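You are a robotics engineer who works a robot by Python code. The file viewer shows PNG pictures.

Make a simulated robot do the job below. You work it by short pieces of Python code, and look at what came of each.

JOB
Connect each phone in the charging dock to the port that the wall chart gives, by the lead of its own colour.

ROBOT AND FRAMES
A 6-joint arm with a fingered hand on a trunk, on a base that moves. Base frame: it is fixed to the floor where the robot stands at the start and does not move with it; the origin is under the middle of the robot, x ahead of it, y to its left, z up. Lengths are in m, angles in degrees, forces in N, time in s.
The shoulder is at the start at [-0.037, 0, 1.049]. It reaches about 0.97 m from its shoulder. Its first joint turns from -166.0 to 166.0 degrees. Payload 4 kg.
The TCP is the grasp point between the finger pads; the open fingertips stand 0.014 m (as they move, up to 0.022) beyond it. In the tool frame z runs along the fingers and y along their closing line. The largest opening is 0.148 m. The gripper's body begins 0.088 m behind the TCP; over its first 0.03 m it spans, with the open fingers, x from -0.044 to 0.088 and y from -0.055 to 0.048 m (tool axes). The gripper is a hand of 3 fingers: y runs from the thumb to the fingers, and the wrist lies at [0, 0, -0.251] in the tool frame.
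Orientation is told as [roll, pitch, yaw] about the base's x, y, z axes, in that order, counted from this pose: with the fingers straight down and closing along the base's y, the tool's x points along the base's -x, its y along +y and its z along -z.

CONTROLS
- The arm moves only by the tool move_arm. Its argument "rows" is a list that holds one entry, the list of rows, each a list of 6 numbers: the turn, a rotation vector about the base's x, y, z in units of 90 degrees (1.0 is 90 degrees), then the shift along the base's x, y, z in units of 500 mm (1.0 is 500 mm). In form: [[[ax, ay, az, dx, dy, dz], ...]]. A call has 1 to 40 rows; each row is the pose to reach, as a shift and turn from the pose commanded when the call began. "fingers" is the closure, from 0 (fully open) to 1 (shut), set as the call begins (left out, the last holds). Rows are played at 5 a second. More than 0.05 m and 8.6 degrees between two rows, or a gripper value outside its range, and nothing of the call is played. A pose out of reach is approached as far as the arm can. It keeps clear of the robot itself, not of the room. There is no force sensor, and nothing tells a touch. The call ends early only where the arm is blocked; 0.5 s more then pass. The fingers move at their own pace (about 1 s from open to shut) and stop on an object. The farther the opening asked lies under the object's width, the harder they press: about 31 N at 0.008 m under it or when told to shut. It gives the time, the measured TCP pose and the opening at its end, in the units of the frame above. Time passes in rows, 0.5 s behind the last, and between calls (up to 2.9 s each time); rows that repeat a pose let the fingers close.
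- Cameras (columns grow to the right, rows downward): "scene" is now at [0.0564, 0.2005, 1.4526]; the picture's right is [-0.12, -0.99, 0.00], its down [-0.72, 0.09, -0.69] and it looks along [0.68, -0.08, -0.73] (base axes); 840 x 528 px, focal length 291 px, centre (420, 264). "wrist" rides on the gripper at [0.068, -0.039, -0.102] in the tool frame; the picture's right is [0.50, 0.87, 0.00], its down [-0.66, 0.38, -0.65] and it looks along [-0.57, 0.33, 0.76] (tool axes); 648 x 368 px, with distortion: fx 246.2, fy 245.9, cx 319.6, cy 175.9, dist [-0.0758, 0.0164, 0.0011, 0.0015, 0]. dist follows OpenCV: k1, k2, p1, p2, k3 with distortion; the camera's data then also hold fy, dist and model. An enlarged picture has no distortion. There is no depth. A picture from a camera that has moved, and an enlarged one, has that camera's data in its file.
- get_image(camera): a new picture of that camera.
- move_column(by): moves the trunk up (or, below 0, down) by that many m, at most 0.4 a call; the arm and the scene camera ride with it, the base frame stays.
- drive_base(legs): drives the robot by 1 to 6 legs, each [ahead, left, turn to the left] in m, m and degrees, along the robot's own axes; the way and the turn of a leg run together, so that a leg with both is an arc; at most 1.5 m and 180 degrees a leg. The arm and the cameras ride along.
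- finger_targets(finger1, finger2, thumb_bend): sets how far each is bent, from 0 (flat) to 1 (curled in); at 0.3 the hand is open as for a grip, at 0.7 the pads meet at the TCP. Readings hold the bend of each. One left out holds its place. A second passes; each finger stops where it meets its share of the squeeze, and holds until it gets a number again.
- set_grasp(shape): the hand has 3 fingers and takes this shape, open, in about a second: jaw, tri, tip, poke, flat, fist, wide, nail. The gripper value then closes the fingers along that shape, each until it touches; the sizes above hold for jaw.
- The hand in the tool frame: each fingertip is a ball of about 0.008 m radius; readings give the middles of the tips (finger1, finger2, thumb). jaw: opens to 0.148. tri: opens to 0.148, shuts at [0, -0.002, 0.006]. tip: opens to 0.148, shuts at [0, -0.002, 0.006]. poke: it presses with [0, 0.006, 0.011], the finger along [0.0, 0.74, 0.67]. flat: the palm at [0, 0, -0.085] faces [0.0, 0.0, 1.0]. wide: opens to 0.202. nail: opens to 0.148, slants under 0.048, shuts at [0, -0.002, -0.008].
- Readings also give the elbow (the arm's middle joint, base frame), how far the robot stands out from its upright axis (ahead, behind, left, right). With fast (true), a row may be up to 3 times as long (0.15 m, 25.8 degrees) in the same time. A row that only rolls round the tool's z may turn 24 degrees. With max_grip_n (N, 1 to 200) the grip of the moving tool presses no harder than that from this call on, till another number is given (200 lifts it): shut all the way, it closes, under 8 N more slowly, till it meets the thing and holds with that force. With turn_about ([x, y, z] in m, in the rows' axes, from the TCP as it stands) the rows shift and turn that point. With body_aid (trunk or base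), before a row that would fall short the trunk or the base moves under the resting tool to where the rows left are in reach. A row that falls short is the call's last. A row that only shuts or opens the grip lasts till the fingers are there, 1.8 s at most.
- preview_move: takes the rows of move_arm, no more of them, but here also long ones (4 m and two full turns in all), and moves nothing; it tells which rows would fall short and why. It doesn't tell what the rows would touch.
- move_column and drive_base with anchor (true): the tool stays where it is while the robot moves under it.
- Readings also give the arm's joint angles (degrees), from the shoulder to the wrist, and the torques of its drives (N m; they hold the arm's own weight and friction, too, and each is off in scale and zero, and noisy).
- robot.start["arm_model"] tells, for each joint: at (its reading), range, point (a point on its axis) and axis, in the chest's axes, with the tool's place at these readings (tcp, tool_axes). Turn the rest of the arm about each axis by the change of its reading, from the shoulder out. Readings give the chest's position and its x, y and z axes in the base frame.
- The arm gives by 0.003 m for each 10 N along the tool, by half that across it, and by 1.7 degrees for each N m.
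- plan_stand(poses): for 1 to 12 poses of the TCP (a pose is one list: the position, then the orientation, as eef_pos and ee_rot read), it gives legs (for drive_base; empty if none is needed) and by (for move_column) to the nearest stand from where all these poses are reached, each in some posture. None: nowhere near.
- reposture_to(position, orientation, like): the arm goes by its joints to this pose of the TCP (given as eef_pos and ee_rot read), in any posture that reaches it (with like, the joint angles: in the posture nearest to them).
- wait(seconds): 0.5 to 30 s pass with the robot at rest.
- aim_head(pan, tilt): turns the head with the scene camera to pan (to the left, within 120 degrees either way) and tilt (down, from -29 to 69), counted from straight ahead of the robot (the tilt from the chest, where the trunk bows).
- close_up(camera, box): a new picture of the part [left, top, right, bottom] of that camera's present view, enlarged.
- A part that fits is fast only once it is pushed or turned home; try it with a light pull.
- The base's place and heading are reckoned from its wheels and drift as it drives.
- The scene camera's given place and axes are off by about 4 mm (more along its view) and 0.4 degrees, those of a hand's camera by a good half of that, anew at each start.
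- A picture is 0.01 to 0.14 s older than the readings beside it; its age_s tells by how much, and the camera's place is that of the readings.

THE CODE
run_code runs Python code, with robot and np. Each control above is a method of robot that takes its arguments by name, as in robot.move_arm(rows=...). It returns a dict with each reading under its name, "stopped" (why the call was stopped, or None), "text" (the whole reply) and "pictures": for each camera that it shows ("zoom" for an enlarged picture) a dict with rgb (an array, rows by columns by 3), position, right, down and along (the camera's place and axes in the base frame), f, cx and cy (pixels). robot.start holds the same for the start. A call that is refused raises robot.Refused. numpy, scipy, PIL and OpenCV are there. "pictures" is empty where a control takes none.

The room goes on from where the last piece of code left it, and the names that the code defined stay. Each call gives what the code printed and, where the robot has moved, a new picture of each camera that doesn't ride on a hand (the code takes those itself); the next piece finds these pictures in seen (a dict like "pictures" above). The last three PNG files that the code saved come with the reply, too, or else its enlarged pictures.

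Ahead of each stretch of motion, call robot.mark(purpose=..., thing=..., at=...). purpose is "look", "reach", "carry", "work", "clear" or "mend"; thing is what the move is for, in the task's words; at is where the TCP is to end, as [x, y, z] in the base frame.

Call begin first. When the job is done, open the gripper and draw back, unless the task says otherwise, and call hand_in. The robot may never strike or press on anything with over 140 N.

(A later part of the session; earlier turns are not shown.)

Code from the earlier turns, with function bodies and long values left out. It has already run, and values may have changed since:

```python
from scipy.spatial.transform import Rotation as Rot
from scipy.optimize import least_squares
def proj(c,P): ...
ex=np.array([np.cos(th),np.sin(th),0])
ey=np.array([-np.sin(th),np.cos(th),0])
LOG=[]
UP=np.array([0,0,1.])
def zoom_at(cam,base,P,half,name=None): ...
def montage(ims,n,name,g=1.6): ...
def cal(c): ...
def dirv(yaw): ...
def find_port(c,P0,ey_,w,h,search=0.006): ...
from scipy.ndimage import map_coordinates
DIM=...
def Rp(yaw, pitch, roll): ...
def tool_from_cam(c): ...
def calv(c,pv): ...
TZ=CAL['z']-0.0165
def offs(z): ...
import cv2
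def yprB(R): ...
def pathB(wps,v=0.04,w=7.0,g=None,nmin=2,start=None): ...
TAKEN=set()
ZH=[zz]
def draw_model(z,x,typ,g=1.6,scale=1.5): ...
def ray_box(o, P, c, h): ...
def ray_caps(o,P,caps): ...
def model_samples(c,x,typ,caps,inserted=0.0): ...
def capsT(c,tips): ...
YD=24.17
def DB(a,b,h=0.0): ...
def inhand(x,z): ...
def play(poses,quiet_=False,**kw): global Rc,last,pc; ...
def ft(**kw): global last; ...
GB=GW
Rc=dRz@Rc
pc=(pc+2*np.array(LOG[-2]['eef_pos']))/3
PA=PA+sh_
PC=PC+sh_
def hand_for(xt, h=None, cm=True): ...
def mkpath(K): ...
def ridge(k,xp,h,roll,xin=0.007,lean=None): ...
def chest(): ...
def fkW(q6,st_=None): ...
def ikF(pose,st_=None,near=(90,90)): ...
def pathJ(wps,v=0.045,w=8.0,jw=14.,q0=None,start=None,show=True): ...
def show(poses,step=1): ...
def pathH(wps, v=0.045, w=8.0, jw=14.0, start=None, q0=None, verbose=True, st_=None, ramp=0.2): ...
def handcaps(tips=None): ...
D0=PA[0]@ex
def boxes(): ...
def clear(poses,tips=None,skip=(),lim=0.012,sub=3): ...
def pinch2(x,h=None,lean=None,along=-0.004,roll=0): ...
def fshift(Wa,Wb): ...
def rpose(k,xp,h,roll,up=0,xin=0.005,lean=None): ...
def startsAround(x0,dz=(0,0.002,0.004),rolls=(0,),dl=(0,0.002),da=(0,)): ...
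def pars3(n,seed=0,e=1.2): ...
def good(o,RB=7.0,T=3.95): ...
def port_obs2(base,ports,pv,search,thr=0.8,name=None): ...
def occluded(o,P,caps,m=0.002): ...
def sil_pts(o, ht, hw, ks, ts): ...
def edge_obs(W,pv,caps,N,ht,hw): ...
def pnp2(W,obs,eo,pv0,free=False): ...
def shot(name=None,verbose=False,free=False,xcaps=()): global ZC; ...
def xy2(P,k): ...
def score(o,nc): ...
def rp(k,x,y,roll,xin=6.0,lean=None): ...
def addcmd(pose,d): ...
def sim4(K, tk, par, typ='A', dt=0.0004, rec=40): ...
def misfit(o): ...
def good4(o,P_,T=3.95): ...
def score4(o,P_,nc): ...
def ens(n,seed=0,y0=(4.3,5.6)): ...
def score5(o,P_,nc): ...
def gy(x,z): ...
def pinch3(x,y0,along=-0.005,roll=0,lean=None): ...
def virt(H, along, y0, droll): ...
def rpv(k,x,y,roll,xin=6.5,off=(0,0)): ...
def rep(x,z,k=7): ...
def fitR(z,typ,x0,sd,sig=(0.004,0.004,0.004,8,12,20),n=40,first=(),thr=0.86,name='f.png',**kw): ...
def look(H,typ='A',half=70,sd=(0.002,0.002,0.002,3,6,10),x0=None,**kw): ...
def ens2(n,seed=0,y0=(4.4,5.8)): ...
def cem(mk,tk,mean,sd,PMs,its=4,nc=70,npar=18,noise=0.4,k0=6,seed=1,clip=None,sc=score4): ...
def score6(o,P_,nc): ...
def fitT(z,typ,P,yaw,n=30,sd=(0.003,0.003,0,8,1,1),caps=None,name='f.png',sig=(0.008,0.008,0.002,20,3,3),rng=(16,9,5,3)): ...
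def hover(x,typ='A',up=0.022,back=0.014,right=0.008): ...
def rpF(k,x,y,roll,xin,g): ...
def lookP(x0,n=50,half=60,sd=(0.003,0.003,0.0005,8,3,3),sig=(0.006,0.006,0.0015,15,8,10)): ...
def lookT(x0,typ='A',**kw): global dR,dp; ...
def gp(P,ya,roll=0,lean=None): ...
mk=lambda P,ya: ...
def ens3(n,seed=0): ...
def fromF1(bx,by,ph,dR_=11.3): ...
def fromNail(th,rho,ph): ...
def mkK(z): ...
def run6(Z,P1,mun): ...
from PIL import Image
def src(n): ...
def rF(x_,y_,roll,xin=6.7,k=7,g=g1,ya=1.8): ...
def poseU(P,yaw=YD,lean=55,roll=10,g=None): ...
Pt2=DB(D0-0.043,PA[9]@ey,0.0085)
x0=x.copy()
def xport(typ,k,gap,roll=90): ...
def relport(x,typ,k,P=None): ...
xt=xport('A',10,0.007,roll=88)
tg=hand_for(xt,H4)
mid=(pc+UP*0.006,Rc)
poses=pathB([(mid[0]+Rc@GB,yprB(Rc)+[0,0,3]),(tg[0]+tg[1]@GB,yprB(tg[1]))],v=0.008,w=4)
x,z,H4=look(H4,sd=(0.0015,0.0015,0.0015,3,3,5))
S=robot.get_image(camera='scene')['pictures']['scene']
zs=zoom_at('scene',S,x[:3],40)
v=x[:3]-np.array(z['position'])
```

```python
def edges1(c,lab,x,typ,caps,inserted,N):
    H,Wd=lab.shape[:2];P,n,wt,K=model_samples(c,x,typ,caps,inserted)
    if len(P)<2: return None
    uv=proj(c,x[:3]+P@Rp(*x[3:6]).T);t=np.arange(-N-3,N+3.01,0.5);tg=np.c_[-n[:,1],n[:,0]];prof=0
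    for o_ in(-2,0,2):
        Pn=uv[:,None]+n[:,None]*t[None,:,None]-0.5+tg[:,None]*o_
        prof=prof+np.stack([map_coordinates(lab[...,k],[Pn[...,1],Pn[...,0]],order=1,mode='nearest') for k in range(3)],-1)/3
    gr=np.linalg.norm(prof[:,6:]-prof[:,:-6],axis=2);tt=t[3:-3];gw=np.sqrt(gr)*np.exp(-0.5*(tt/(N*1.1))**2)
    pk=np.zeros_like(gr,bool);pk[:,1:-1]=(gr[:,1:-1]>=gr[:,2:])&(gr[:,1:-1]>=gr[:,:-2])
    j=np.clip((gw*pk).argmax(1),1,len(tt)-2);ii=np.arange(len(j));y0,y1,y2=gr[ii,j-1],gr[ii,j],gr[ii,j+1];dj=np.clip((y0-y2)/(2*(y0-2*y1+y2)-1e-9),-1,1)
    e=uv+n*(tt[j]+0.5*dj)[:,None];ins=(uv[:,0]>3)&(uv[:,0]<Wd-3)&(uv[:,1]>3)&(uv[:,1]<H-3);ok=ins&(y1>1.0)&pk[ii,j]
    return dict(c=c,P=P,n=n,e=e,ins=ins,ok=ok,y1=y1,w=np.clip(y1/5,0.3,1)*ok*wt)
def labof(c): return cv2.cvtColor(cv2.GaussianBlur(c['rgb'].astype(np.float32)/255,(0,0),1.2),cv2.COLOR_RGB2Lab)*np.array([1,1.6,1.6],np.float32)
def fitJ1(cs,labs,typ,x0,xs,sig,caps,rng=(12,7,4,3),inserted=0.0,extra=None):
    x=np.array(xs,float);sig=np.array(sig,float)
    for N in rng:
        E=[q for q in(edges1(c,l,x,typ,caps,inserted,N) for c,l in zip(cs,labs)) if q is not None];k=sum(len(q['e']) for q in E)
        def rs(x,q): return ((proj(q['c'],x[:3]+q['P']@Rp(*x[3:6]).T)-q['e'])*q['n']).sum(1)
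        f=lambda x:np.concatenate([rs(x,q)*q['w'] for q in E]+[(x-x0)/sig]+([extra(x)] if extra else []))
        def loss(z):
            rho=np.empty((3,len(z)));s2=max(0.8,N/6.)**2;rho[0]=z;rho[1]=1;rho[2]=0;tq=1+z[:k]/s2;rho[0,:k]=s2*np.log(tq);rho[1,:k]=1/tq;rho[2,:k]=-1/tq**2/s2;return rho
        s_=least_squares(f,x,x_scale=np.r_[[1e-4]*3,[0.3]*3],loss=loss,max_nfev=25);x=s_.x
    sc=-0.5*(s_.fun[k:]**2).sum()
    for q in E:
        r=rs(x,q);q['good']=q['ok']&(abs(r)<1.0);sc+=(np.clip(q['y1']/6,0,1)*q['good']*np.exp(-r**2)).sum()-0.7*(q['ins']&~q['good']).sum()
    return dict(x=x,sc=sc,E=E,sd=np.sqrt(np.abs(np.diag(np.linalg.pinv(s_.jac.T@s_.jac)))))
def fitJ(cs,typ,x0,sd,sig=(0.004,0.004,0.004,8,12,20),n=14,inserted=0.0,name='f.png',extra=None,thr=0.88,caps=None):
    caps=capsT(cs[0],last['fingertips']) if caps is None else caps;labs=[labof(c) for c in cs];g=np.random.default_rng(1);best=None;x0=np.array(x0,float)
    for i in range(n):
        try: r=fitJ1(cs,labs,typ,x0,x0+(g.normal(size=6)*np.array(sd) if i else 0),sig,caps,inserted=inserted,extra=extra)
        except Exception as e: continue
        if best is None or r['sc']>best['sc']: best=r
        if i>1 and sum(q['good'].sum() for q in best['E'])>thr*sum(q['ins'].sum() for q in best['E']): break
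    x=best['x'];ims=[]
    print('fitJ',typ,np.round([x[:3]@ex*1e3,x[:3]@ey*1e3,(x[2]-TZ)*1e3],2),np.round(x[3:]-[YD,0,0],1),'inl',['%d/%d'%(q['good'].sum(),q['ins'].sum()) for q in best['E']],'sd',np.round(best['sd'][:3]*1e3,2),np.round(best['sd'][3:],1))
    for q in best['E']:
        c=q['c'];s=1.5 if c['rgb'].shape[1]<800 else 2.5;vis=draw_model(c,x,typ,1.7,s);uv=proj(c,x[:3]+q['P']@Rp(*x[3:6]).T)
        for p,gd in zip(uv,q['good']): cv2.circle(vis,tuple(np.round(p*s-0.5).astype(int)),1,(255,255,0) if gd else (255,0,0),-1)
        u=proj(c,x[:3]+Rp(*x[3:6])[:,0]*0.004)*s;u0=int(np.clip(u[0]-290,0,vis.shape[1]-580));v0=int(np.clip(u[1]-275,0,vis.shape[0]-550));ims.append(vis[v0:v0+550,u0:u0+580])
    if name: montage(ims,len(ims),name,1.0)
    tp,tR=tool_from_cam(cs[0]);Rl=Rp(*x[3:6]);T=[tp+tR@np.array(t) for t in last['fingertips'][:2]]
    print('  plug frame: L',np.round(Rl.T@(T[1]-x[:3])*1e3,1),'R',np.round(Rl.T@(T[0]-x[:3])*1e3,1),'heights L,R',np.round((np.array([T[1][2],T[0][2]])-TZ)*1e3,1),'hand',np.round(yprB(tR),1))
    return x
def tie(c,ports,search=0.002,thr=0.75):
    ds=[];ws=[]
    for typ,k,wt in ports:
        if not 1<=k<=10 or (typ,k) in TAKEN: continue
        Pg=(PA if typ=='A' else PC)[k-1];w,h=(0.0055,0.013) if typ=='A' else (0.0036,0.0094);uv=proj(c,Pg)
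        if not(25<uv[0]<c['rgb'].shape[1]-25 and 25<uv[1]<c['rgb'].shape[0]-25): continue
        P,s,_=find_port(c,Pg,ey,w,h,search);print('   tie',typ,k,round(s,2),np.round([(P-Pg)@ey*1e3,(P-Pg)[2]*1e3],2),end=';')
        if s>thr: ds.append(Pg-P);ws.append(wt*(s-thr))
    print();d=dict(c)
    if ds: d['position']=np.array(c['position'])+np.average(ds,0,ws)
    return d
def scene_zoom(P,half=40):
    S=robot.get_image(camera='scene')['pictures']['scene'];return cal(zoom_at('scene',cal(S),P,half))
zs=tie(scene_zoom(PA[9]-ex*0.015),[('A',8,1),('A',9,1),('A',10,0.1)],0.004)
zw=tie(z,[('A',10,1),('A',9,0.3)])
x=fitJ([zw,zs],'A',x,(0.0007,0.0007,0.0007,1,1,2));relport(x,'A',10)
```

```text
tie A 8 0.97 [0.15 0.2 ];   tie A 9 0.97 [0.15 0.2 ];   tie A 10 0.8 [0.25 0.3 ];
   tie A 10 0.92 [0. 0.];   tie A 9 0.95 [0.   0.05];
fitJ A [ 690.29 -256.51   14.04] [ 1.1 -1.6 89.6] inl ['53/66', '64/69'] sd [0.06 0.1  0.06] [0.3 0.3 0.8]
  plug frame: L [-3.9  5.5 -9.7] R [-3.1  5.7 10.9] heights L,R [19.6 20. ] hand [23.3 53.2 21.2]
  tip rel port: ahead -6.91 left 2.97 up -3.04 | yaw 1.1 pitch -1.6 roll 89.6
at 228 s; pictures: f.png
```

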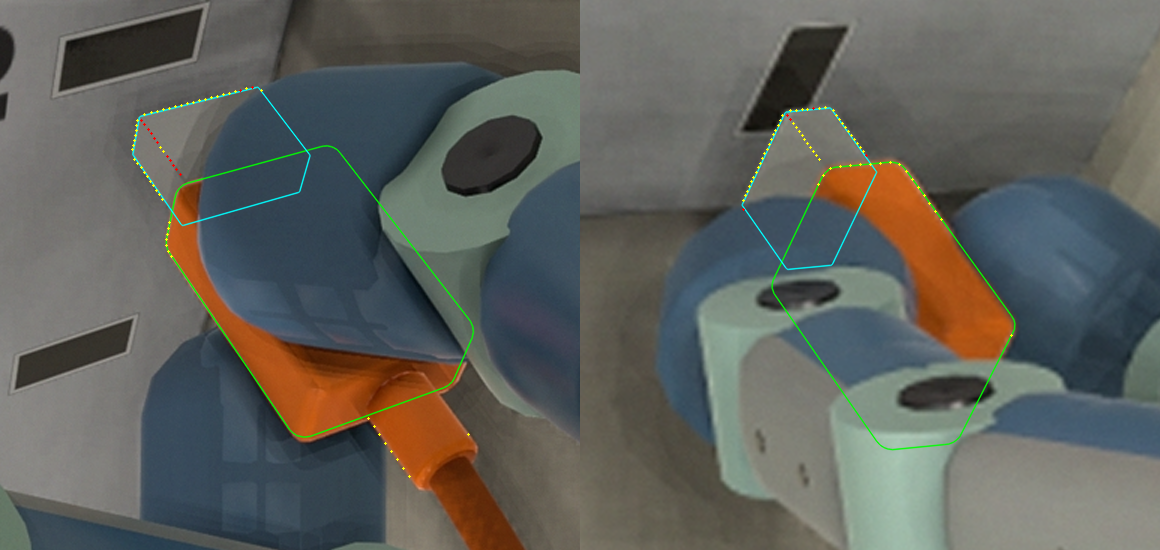

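```python
def goto_plug(x,xt):
    dRm=Rp(*xt[3:6])@Rp(*x[3:6]).T;return xt[:3]+dRm@(pc-x[:3]),dRm@Rc
def lin(tg,n,p0=None):
    p0,R0=(pc,Rc) if p0 is None else p0;rv=Rot.from_matrix(tg[1]@R0.T).as_rotvec()
    return [(p0+(tg[0]-p0)*f,Rot.from_rotvec(rv*f).as_matrix()@R0) for f in np.arange(1,n+1)/n]
def look2(x0,typ,k,sd=(0.001,0.001,0.001,1.5,1.5,3),inserted=0.0,own=1,**kw):
    W,pv=shot(verbose=False);Wc=calv(W,pv);P=(PA if typ=='A' else PC)[k-1]
    z=calv(zoom_at('wrist',Wc,x0[:3]+ex*0.003,70),pv);ZH.append(z);Image.fromarray(W['rgb']).resize((1296,736),Image.BICUBIC).save('w.png')
    if typ=='A': zs=tie(scene_zoom(P-ex*0.015),[('A',k-2,0.5),('A',k-1,1),('A',k+1,1),('A',k+2,0.5)],0.003);zw=tie(z,[('A',k-1,0.5)]+[('A',k,1)]*own)
    else: zs=tie(scene_zoom(P-ex*0.015),[('C',k,1)]*own+[('C',k-1,0.05),('C',k+1,0.05)],0.003);zw=tie(z,[('C',k,1)]*own+[('C',k-1,0.05)])
    x=fitJ([zw,zs],typ,x0,sd,inserted=inserted,**kw);relport(x,typ,k);return x,z
xt=xport('A',10,0.0015);tg=goto_plug(x,xt)
robot.mark(purpose='work',thing='orange lead, dock plug into port 10',at=(tg[0]+ex*0.011).tolist())
play(lin(tg,3))
x,z=look2(xt,'A',10,own=0)
```

```text
t 228.8 tips [[7.6, -0.2, 4.4], [-11.4, 6.9, 7.9], [-1.1, 27.9, -41.8]] q [39, 16, 116, 102, 48, 74] tq [3.07, -17.06, -5.51, 0.83, 0.59, 0.03] err [0.2 0.4 0.8]
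no ports in view
   tie A 8 0.97 [0.2 0.2];   tie A 9 0.97 [0.2 0.2];
   tie A 9 0.75 [-0.75  2.5 ];
fitJ A [ 695.76 -259.6    16.49] [ 0.5 -0.1 90.1] inl ['64/79', '56/65'] sd [0.03 0.09 0.06] [0.2 0.2 0.7]
  plug frame: L [ -2.8   4.8 -10.8] R [-2.2  5.1  9.8] heights L,R [21.3 21.6] hand [23.  54.7 21.6]
  tip rel port: ahead -1.43 left -0.33 up -0.03 | yaw 0.5 pitch -0.1 roll 90.1
at 230 s; pictures: scene, w.png, f.png
```

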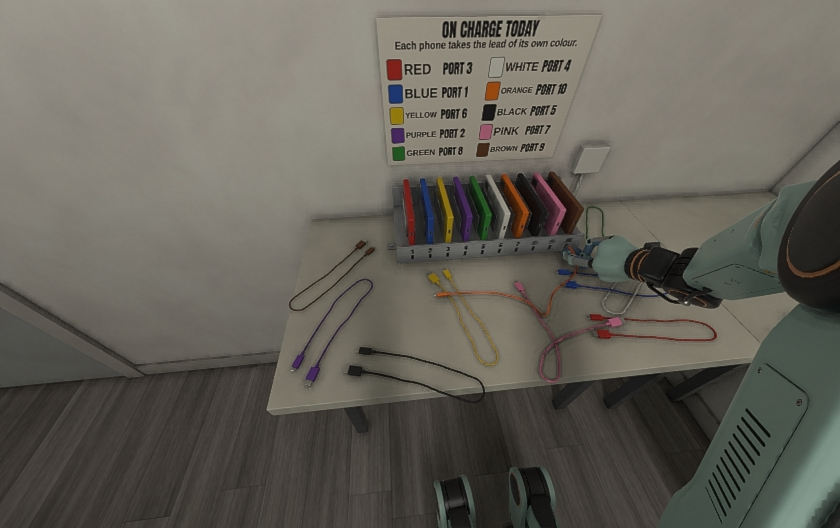

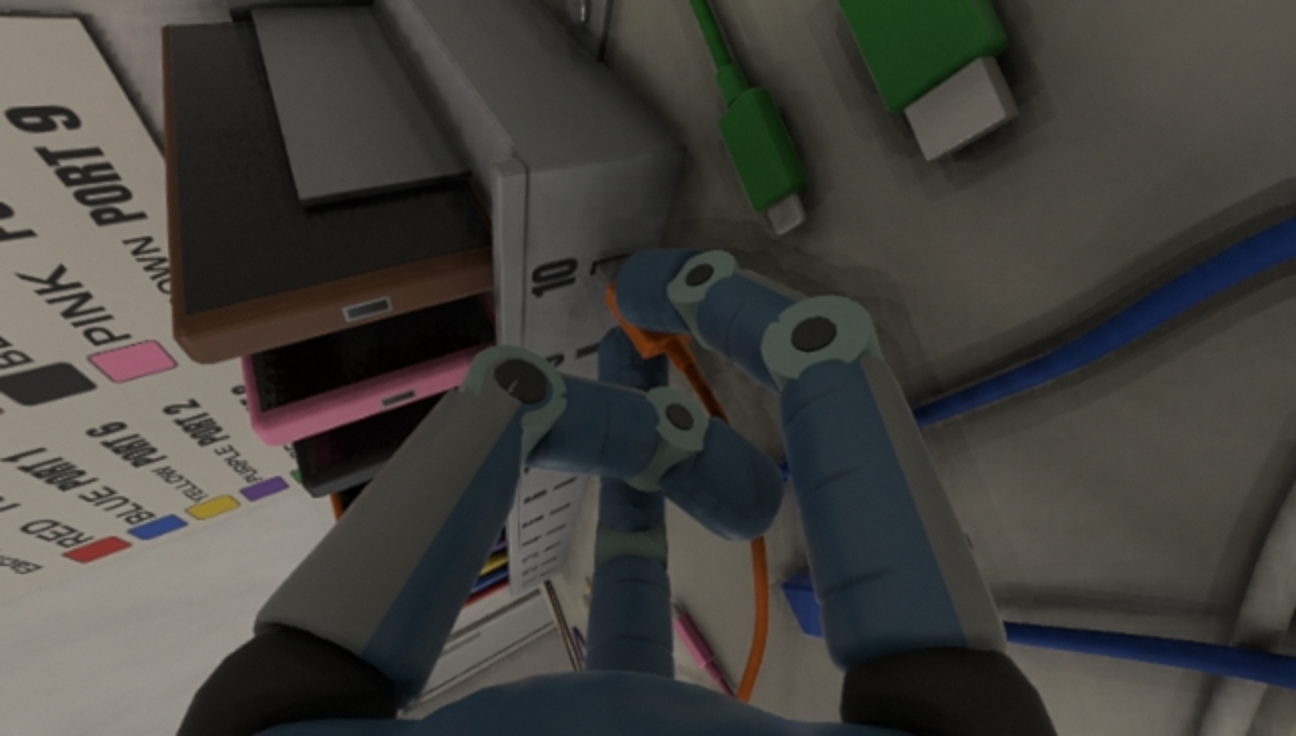

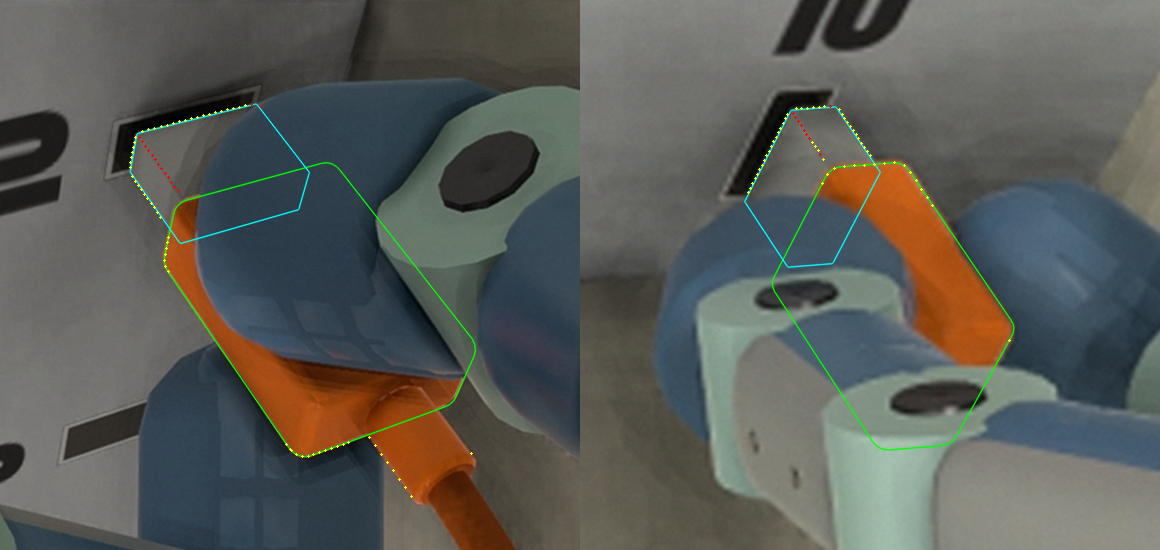

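```python
PSZ={'A':(0.0055,0.0131),'C':(0.0036,0.0094)}
def tieE(c,ports,caps=(),xp=None,typp='A',search=0.003,verbose=True):
    # shift the camera in the face plane so that the visible dark-to-bright port edges match the model
    g=cv2.GaussianBlur(c['rgb'].astype(np.float32).mean(2),(0,0),0.9);H,Wd=g.shape;Ps=[];Ns=[];Ws=[]
    for typ,k,wt in ports:
        if not 1<=k<=10 or (typ,k) in TAKEN: continue
        P0=(PA if typ=='A' else PC)[k-1];w,h=PSZ[typ]
        for s in(-1,1):
            for t in np.linspace(-0.42,0.42,12): Ps.append(P0+ey*s*w/2+UP*t*h);Ns.append(ey*s);Ws.append(wt)
            for t in np.linspace(-0.3,0.3,6): Ps.append(P0+UP*s*h/2+ey*t*w);Ns.append(UP*s);Ws.append(wt)
    Ps,Ns,Ws=map(np.array,(Ps,Ns,Ws));o=np.array(c['position']);uv=proj(c,Ps)
    ok=(uv[:,0]>8)&(uv[:,0]<Wd-8)&(uv[:,1]>8)&(uv[:,1]<H-8)
    if len(caps): ok&=~ray_caps(o,Ps,[(a,b,r-0.001) for a,b,r in caps])
    if xp is not None:
        D=DIM[typp];R=Rp(*xp[3:6]);ol=R.T@(o-xp[:3]);Pl=(Ps-xp[:3])@R
        ok&=~ray_box(ol,Pl,np.zeros(3),np.array([D['L'],D['W'],D['T']])/2+0.0003)&~ray_box(ol,Pl,np.array([D['L']/2+D['ml']/2,0,0]),np.array([D['ml'],D['mw'],D['mt']])/2+0.0002)
    Ps,Ns,Ws=Ps[ok],Ns[ok],Ws[ok]
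    if len(Ps)<6: print('   tieE: too few edges');return c
    I=lambda P:(lambda u:map_coordinates(g,[u[:,1]-0.5,u[:,0]-0.5],order=1,mode='nearest'))(np.atleast_2d(proj(c,P)))
    def score(a,b):
        P=Ps+ey*a+UP*b;hi,lo,lo2=I(P+Ns*0.00028),I(P-Ns*0.00028),I(P-Ns*0.0007);return (np.clip((hi-(lo+lo2)/2)/(hi+lo+10),-0.1,0.5)*Ws).sum()/Ws.sum()
    best=(0,0)
    for st,n in((search/10,10),(search/50,6),(search/200,5)):
        best=max([(best[0]+i*st,best[1]+j*st) for i in range(-n,n+1) for j in range(-n,n+1)],key=lambda q:score(*q))
    s=score(*best)
    if verbose: print('   tieE n %d (%d horiz) score %.2f shift'%(len(Ps),(abs(Ns[:,2])>0.5).sum(),s),np.round(np.array(best)*1e3,2))
    d=dict(c)
    if s>0.08: d['position']=o-ey*best[0]-UP*best[1]
    return d
def look2(x0,typ,k,sd=(0.001,0.001,0.001,1.5,1.5,3),inserted=0.0,**kw):
    W,pv=shot(verbose=False);Wc=calv(W,pv);P=(PA if typ=='A' else PC)[k-1]
    z=calv(zoom_at('wrist',Wc,x0[:3]+ex*0.003,70),pv);ZH.append(z);Image.fromarray(W['rgb']).resize((1296,736),Image.BICUBIC).save('w.png')
    caps=capsT(z,last['fingertips']);zs=scene_zoom(P-ex*0.015);nb=1 if typ=='A' else 0.02
    ports=[(typ,k,1),(typ,k-1,nb),(typ,k+1,nb)]
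    zs=tieE(zs,ports,caps,x0,typ);zw=tieE(z,ports,caps,x0,typ)
    x=fitJ([zw,zs],typ,x0,sd,inserted=inserted,**kw);relport(x,typ,k);return x,zw
x,z=look2(x,'A',10)
```

```text
no ports in view
   tieE n 56 (19 horiz) score 0.40 shift [0.2  0.18]
   tieE n 38 (13 horiz) score 0.39 shift [-0.56  2.62]
fitJ A [ 695.85 -259.68   16.31] [ 0.4  0.  90.2] inl ['66/78', '56/66'] sd [0.03 0.09 0.06] [0.2 0.2 0.7]
  plug frame: L [ -2.9   4.8 -10.6] R [-2.2  5.2  9.9] heights L,R [21.2 21.5] hand [23.  54.7 21.6]
  tip rel port: ahead -1.34 left -0.44 up -0.17 | yaw 0.4 pitch 0.0 roll 90.2
at 230 s; pictures: w.png, f.png
```

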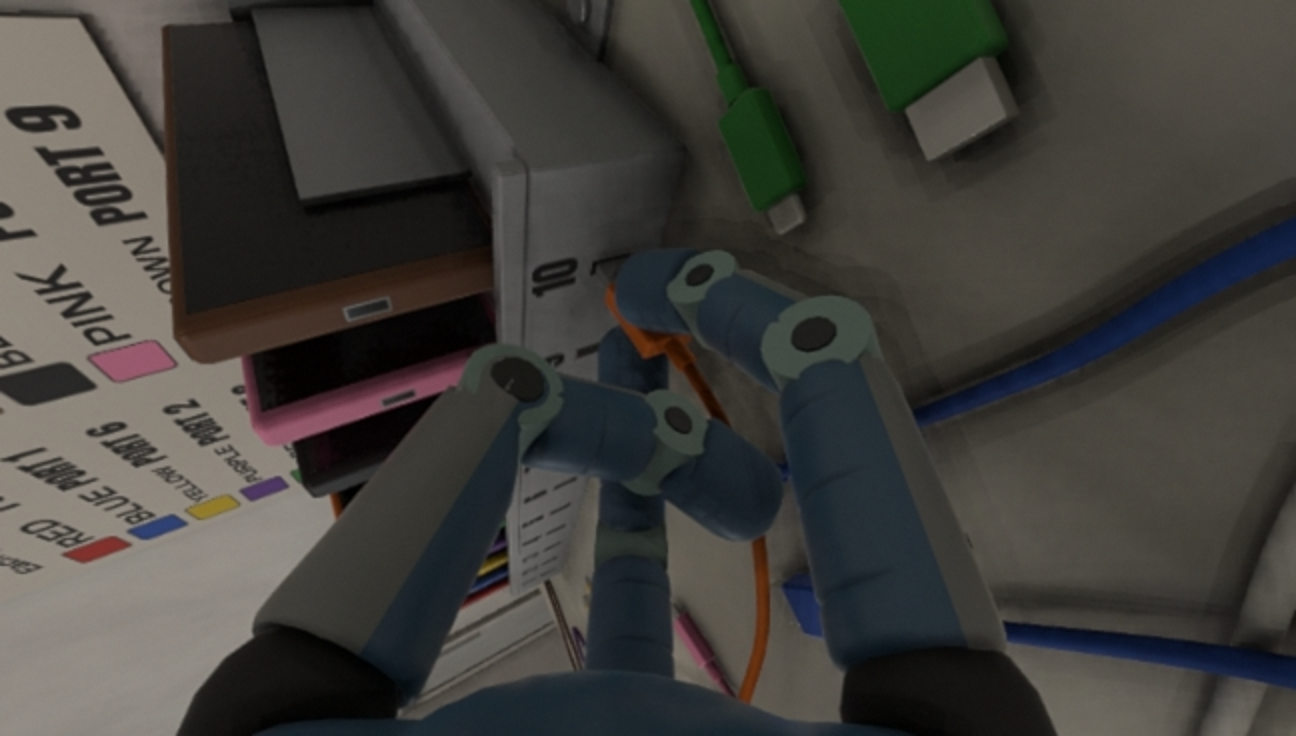

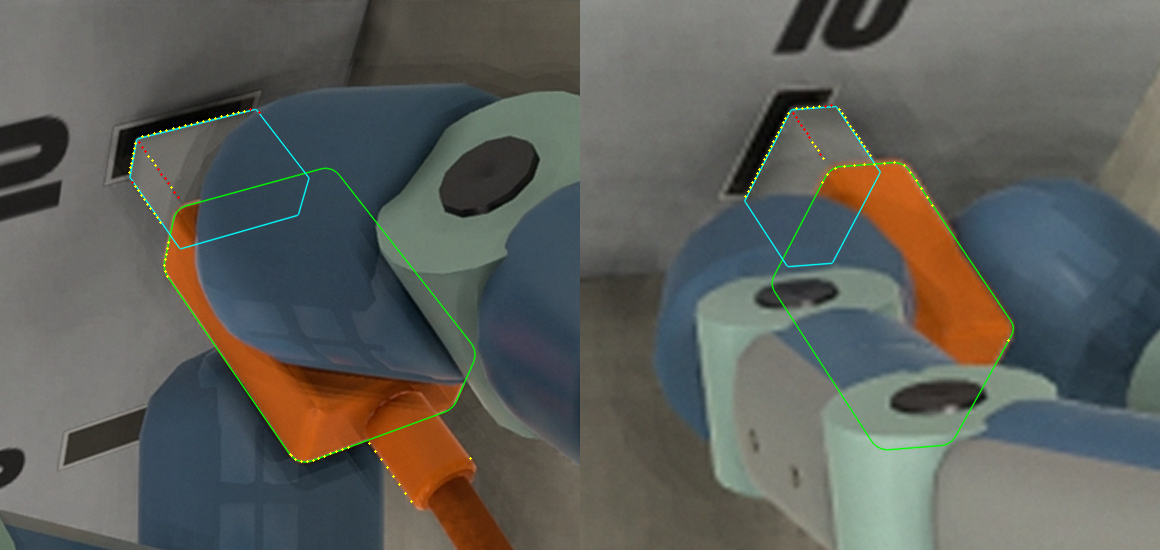

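```python
xt=xport('A',10,0.0008);t1=goto_plug(x,xt);t2=(t1[0]+ex*0.0055,t1[1])
play([t1]+lin(t2,3,t1))
x0=xt.copy();x0[:3]+=ex*0.004
x,z=look2(x0,'A',10,sd=(0.002,0.001,0.001,1.5,3,3),inserted=0.004)
```

```text
t 231.4 tips [[7.6, -0.2, 4.4], [-9.4, 7.7, 6.0], [-1.1, 27.9, -41.8]] q [39, 16, 115, 102, 47, 74] tq [2.3, -17.01, -6.78, 0.9, 0.49, 0.04] err [-0.1 -1.  -0.5]
no ports in view
   tieE n 51 (18 horiz) score 0.35 shift [0.15 0.26]
   tieE n 25 (12 horiz) score 0.34 shift [-0.2   2.36]
fitJ A [ 699.2  -258.59   17.01] [-1.4 -2.8 91. ] inl ['16/17', '18/24'] sd [0.17 0.26 0.13] [0.5 0.4 3.8]
  plug frame: L [-2.8  3.7 -8.8] R [0.3 4.8 9.7] heights L,R [21.  21.6] hand [22.4 54.8 21.6]
  tip rel port: ahead 1.98 left 0.01 up -0.49 | yaw -1.4 pitch -2.8 roll 91.0
at 231 s; pictures: scene, w.png, f.png
```

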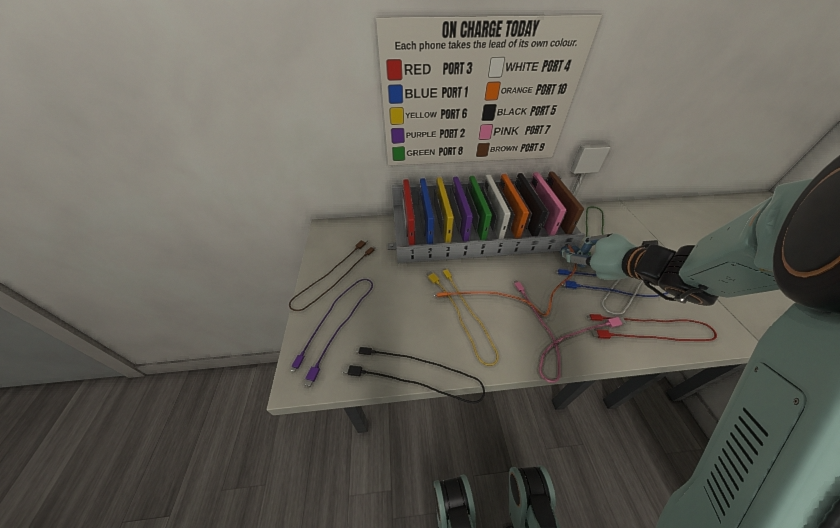

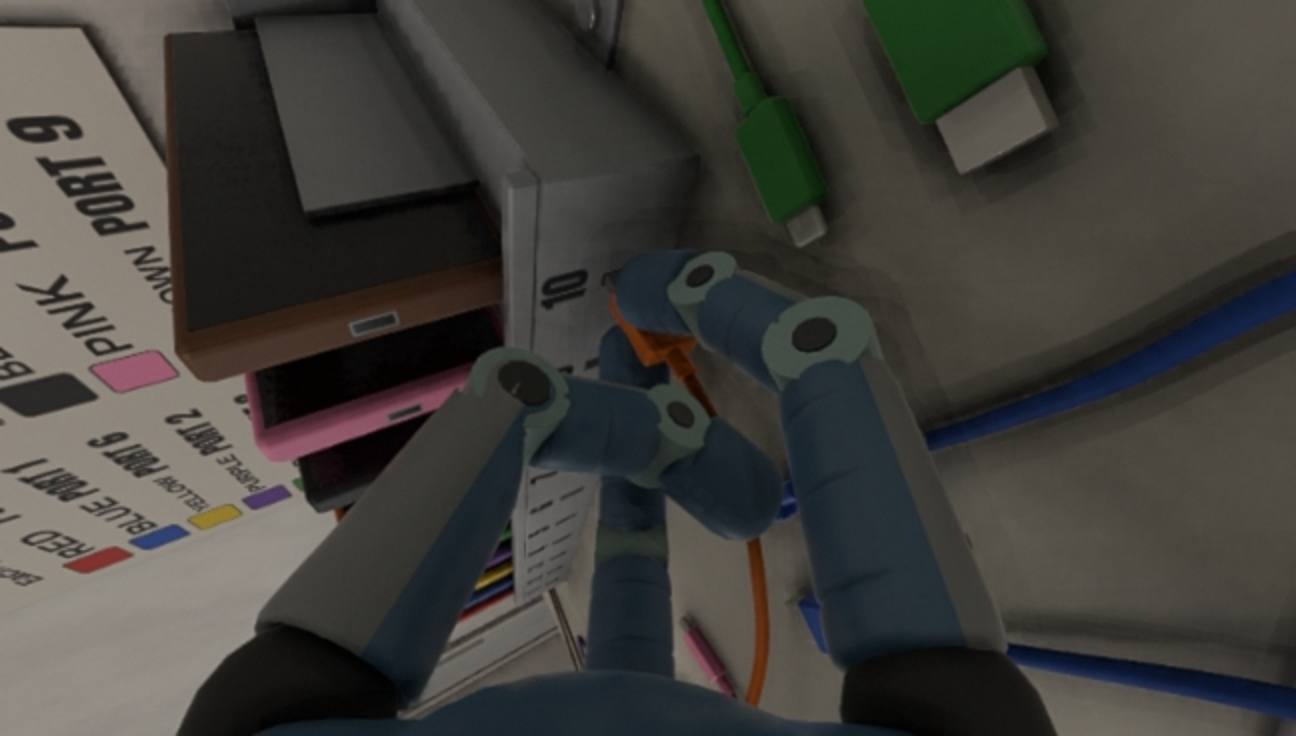

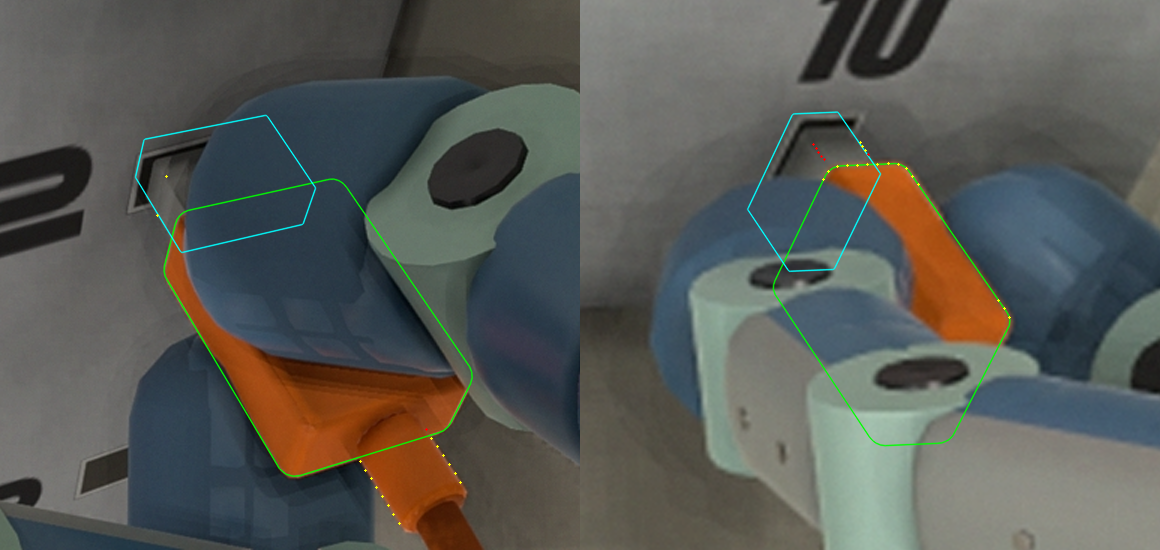

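```python
S=robot.get_image(camera='scene')['pictures']['scene'];a=zoom_at('scene',cal(S),PA[9]-ex*0.004,14)
Wp=robot.get_image(camera='wrist')['pictures']['wrist'];b=zoom_at('wrist',cal(Wp),PA[9]-ex*0.004,30)
montage([a['rgb'],cv2.resize(b['rgb'],(920,528))],2,'a.png',2.2)
for l in LOG[-4:]: print(l['joint torques'],l['fingertips'],l['eef_pos'])
```

```text
[1.44, -13.9, -0.66, -3.87, -0.11, 0.17, 0.12] [[0.009, -0.0021, 0.0042], [-0.0109, 0.0052, 0.0063], [0.0004, 0.0259, -0.0442]] [0.719, 0.0377, 0.8173]
[3.26, -16.57, -0.28, -6.01, 0.69, 0.55, 0.09] [[0.0076, -0.0002, 0.0044], [-0.0114, 0.0069, 0.0079], [-0.0011, 0.0279, -0.0418]] [0.7299, 0.0414, 0.8261]
[3.07, -17.06, -0.29, -5.51, 0.83, 0.59, 0.03] [[0.0076, -0.0002, 0.0044], [-0.0114, 0.0069, 0.0079], [-0.0011, 0.0279, -0.0418]] [0.7366, 0.0416, 0.8292]
[2.3, -17.01, -0.51, -6.78, 0.9, 0.49, 0.04] [[0.0076, -0.0002, 0.0044], [-0.0094, 0.0077, 0.006], [-0.0011, 0.0279, -0.0418]] [0.7415, 0.0433, 0.8281]
at 231 s; pictures: a.png
```

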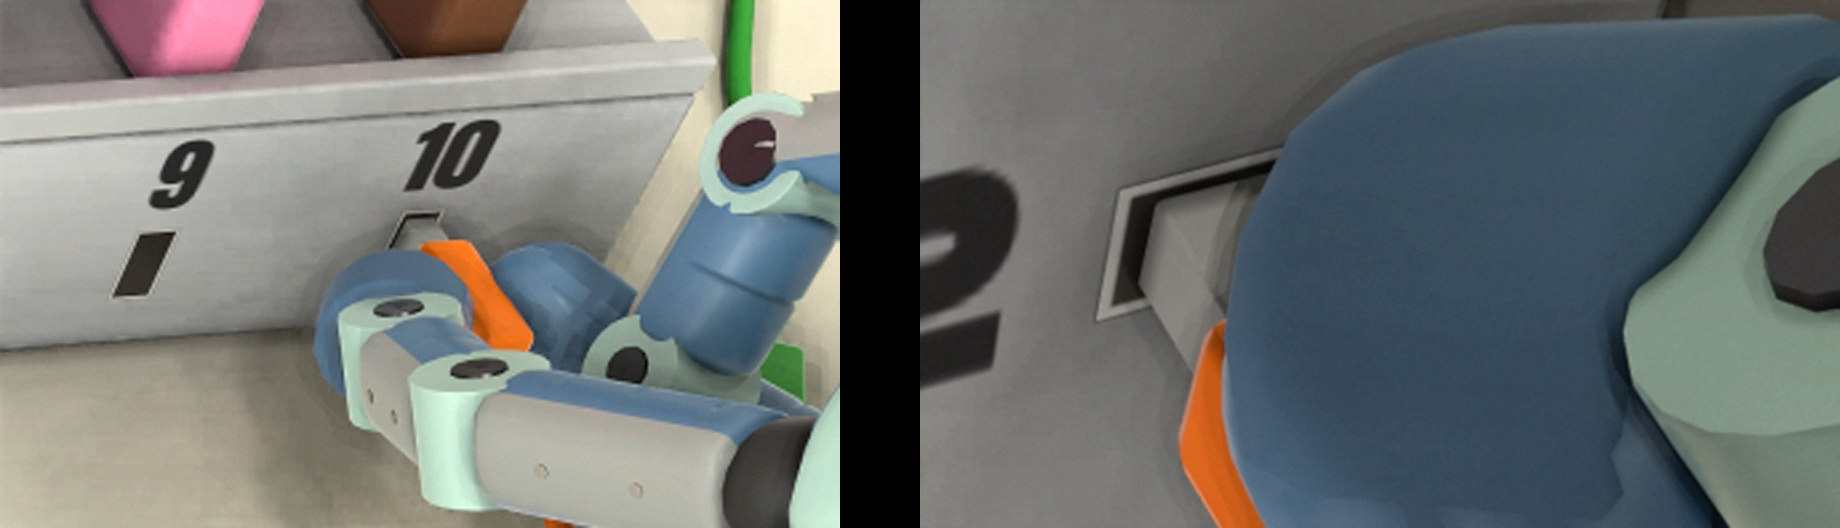

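```python
t1=(pc-UP*0.0014-ey*0.0006,Rc);t2=(t1[0]+ex*0.003,Rc)
play([t1]+lin(t2,2,t1))
x0=x.copy();x0[:3]+=ex*0.002;x0[3]=YD;x0[4]=0
x,z=look2(x0,'A',10,sd=(0.002,0.001,0.001,1.5,3,3),inserted=0.004)
```

```text
t 232.4 tips [[7.6, -0.2, 4.4], [-8.5, 6.0, 7.2], [-1.1, 27.9, -41.8]] q [38, 16, 115, 102, 47, 74] tq [2.03, -17.16, -7.42, 0.89, 0.53, 0.13] err [-0.2 -0.3 -0.7]
no ports in view
   tieE n 46 (18 horiz) score 0.36 shift [0.15 0.15]
   tieE n 11 (7 horiz) score 0.38 shift [-3.06  2.31]
fitJ A [ 699.02 -258.92   16.71] [ 0.4 -1.4 94.5] inl ['41/42', '16/21'] sd [0.09 0.14 0.05] [0.5 0.3 2. ]
  plug frame: L [ 2.9  2.2 -8.8] R [3.5 3.9 8.6] heights L,R [19.5 19.8] hand [22.4 54.7 21.5]
  tip rel port: ahead 1.83 left 0.33 up -0.28 | yaw 0.4 pitch -1.4 roll 94.5
at 232 s; pictures: scene, w.png, f.png
```

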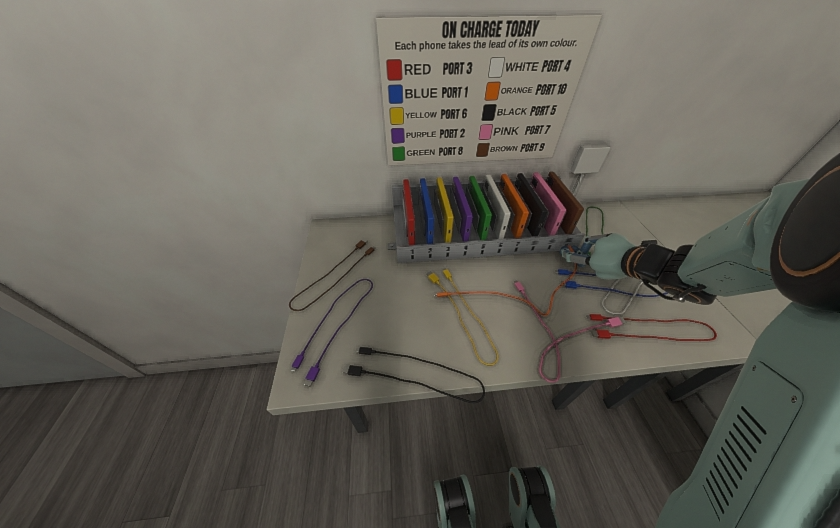

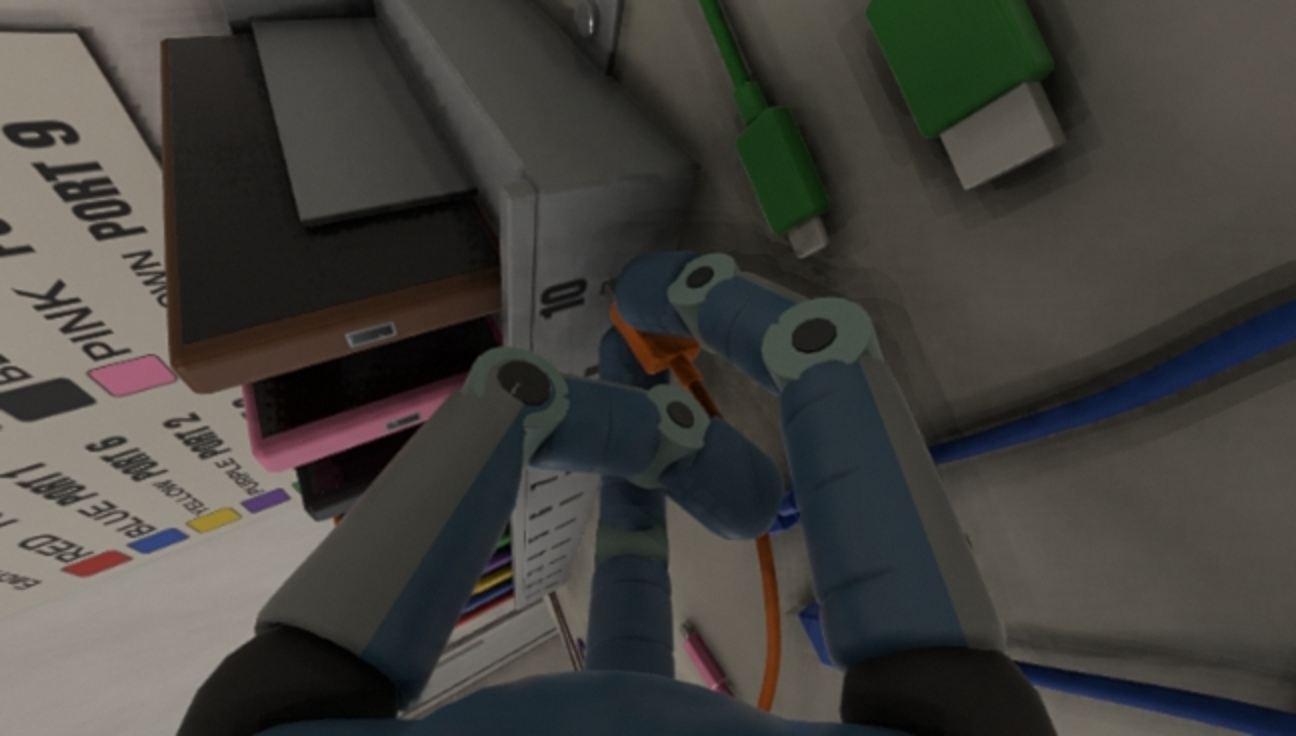

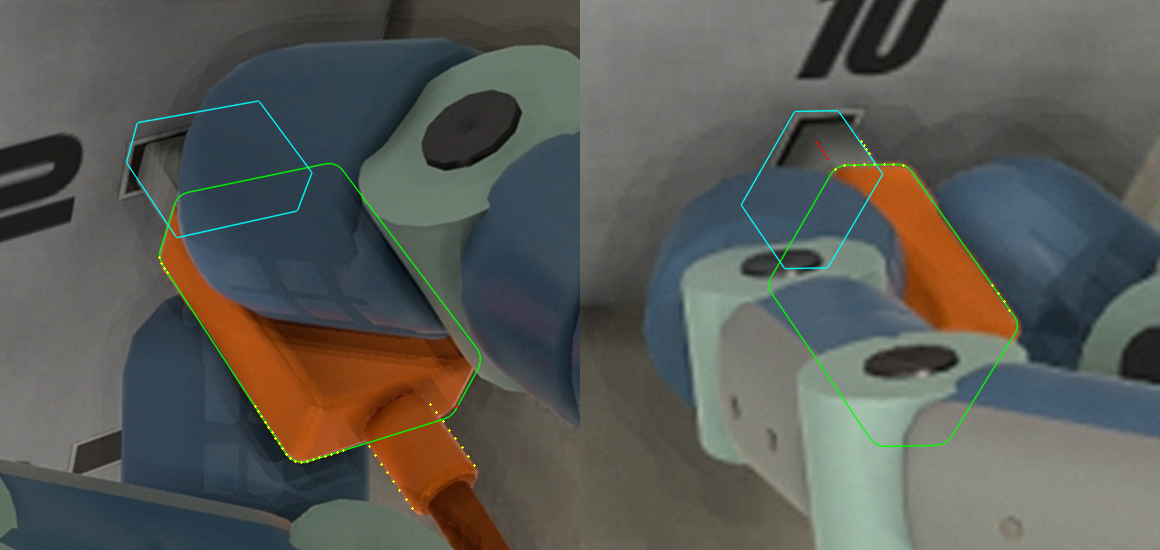

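```python
dp,dR=offs(z);H5=inhand(x,z)
gU=np.array([-0.0005,0.003,0.0057])
t1=(pc-ex*0.006,Rc)
Pt=DB(D0-0.028,PA[9]@ey,0.0112)
tg=poseU(Pt,lean=54,roll=12)
poses=[(pc-ex*0.003,Rc),t1]+pathB([(tg[0]+tg[1]@GB,yprB(tg[1]))],v=0.006,w=4,start=t1)
print(len(poses));clear(poses,lim=0.02)
robot.mark(purpose='mend',thing='orange lead, dock plug (grip anew, further back)',at=tg[0].tolist())
play(poses)
x,z,H5=look(H5,sd=(0.0015,0.0015,0.001,3,3,5));print(x[3:]-[YD,0,0])
```

```text
7
clearance {'table': (np.float64(-0.2), 'F1m', 6), 'dock': (np.float64(10.0), 'F1tip', 0), 'ph10': (np.float64(16.6), 'F1tip', 0)}
t 234.2 tips [[7.6, -0.2, 4.4], [-9.2, 7.6, 6.5], [-1.1, 27.9, -41.8]] q [37, 14, 118, 104, 42, 63] tq [2.61, -17.49, -5.59, 0.8, 0.48, 0.07] err [ 0.3  0.5 -0. ]
pnp ['A10', 'C8', 'C9', 'C10'] edges 0 rms [0.02 0.  ] pv [ 1.9 -0.8 -0.2] [-0.04  0.04 -0.02] 
fit A [0.7334 0.0432 0.8079] [26.8 -1.4 85.5] inl 62/69 sc 52 sd [0.14 0.63 0.47] [0.5 0.5 1.6] | others []
  plug frame: L [-0.4  2.6 -8.6] R [1.7 5.  9.7] dist 18.6 | heights L,R,plug [10.6 14.4  8.7] hand [24.4 54.  12.3]
  in hand [-0.22  7.18  6.55] dock xyz [ 686.8 -260.8    8.7]
[ 2.6106 -1.4217 85.4703]
at 234 s; pictures: scene, f.png, w.png
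```

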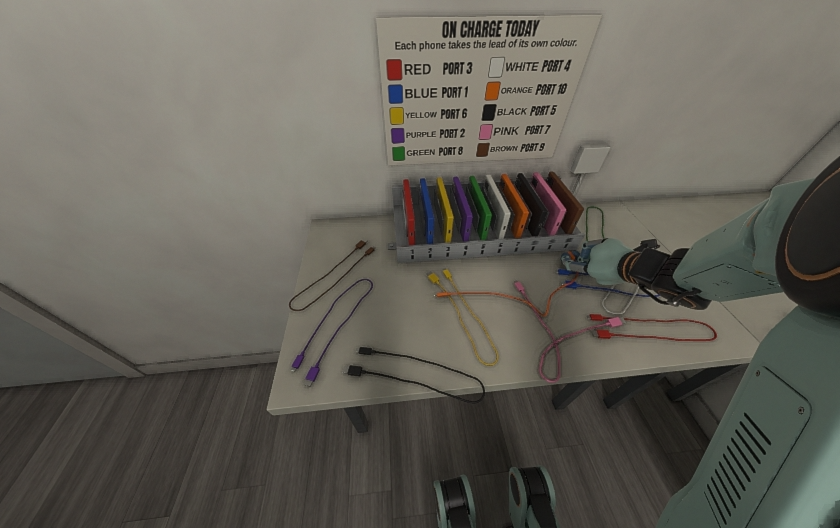

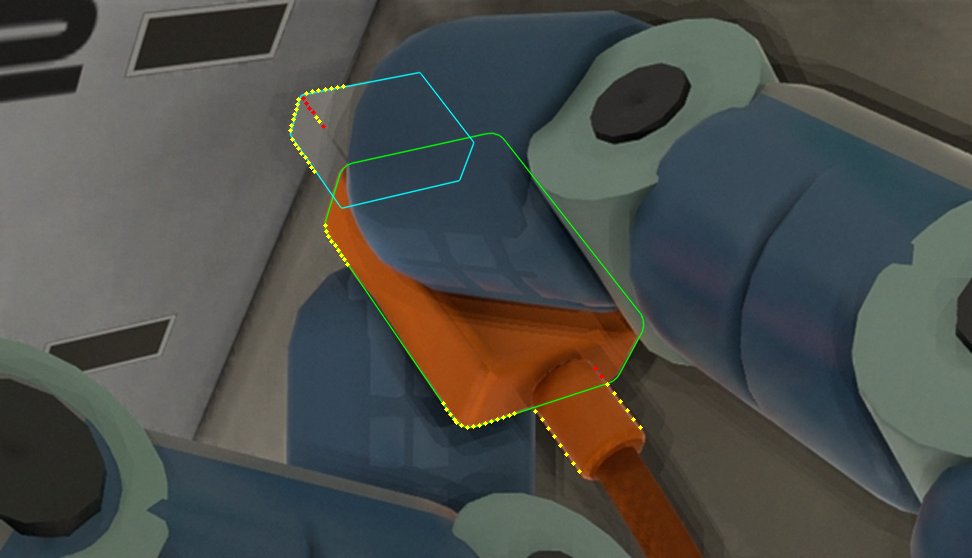

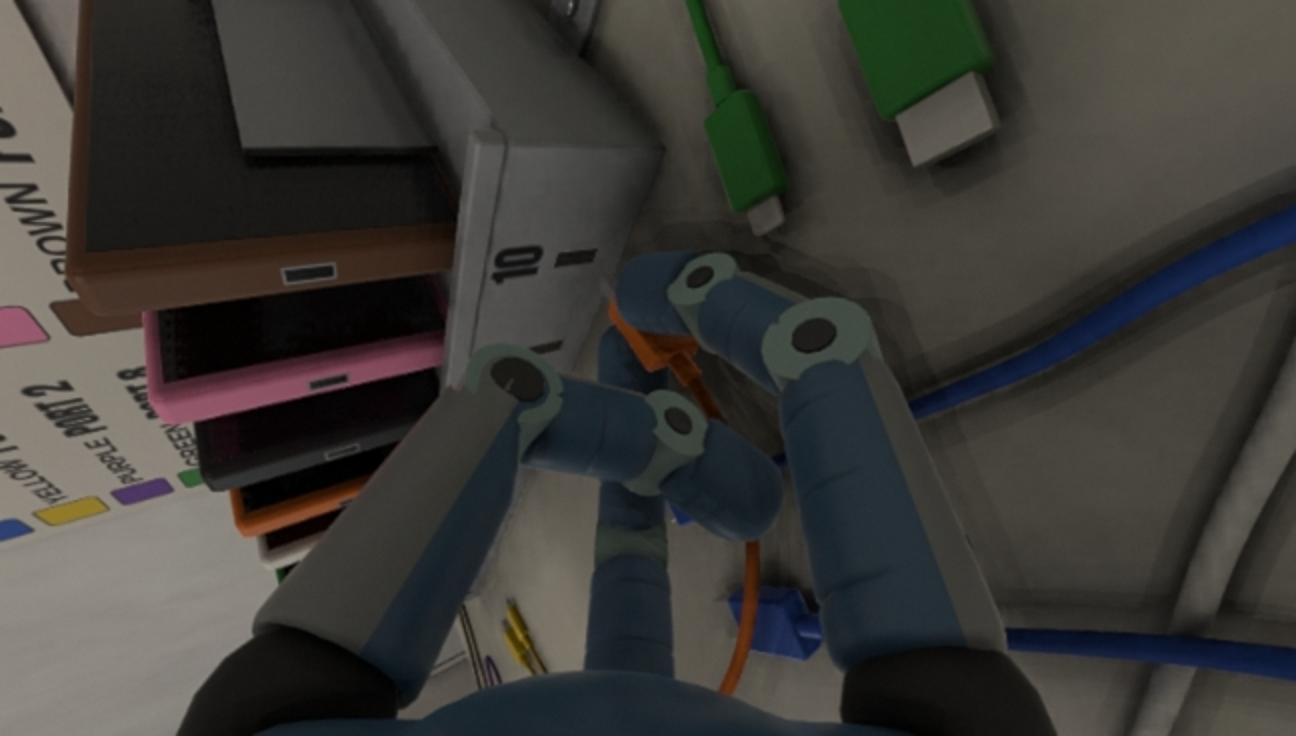

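```python
dp,dR=offs(z)
gN=np.array([0,0.0074,0.006])
Pn=x[:3]-dirv(x[3])*0.0005;Pn[2]=TZ+0.0098
t1=poseU(Pn,yaw=YD+1,lean=53,roll=6,g=gN)
play(lin(t1,2))
ft(finger1=0.668,finger2=0.672)
Pn=x[:3]-dirv(x[3])*0.006+ey*0.0003;Pn[2]=TZ+0.0092
t2=poseU(Pn,yaw=YD+1,lean=53,roll=0,g=gN)
play(lin(t2,2),max_grip_n=30)
x0=x.copy();x0[2]=TZ+0.008
x,z,H5=look(None,x0=x0,sd=(0.0015,0.0015,0.0005,3,1,8));print(x[3:]-[YD,0,0])
```

```text
t 234.9 tips [[7.6, -0.2, 4.4], [-9.2, 7.6, 6.5], [-1.1, 27.9, -41.8]] q [36, 13, 119, 107, 38, 57] tq [2.56, -16.71, -5.82, 0.67, 0.41, 0.06] err [ 0.3  0.3 -0.5]
t 236.1 bend [0.67, 0.67, 1.0] tips [[15.2, 4.7, 4.3], [-12.8, 6.3, 5.7], [0.1, 27.0, -43.0]] 
t 237.2 tips [[15.2, 4.7, 4.3], [-12.8, 6.3, 5.7], [0.2, 28.4, -38.9]] q [34, 11, 122, 113, 34, 48] tq [2.27, -16.22, -5.8, 0.6, 0.4, 0.1] err [-0.2  1.5  1.1]
pnp ['A10', 'C6', 'C8', 'C9', 'C10'] edges 0 rms [0.02 0.  ] pv [0.4 1.5 0.7] [0.18 0.06 0.04] 
fit A [0.7382 0.0413 0.8103] [ 40.5 -24.  101.6] inl 35/116 sc -47 sd [0.81 1.84 1.94] [0.8 0.6 1.7] | others []
  plug frame: L [ -4.3  -6.  -17.9] R [-12.2  -1.7   8.7] dist 28.1 | heights L,R,plug [10.8 12.9 11.1] hand [24.9 53.1  0.1]
  in hand [ 3.97  0.22 12.78] dock xyz [ 690.4 -264.5   11.1]
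[ 16.3371 -23.9714 101.6127]
at 237 s; pictures: scene, f.png, w.png
```

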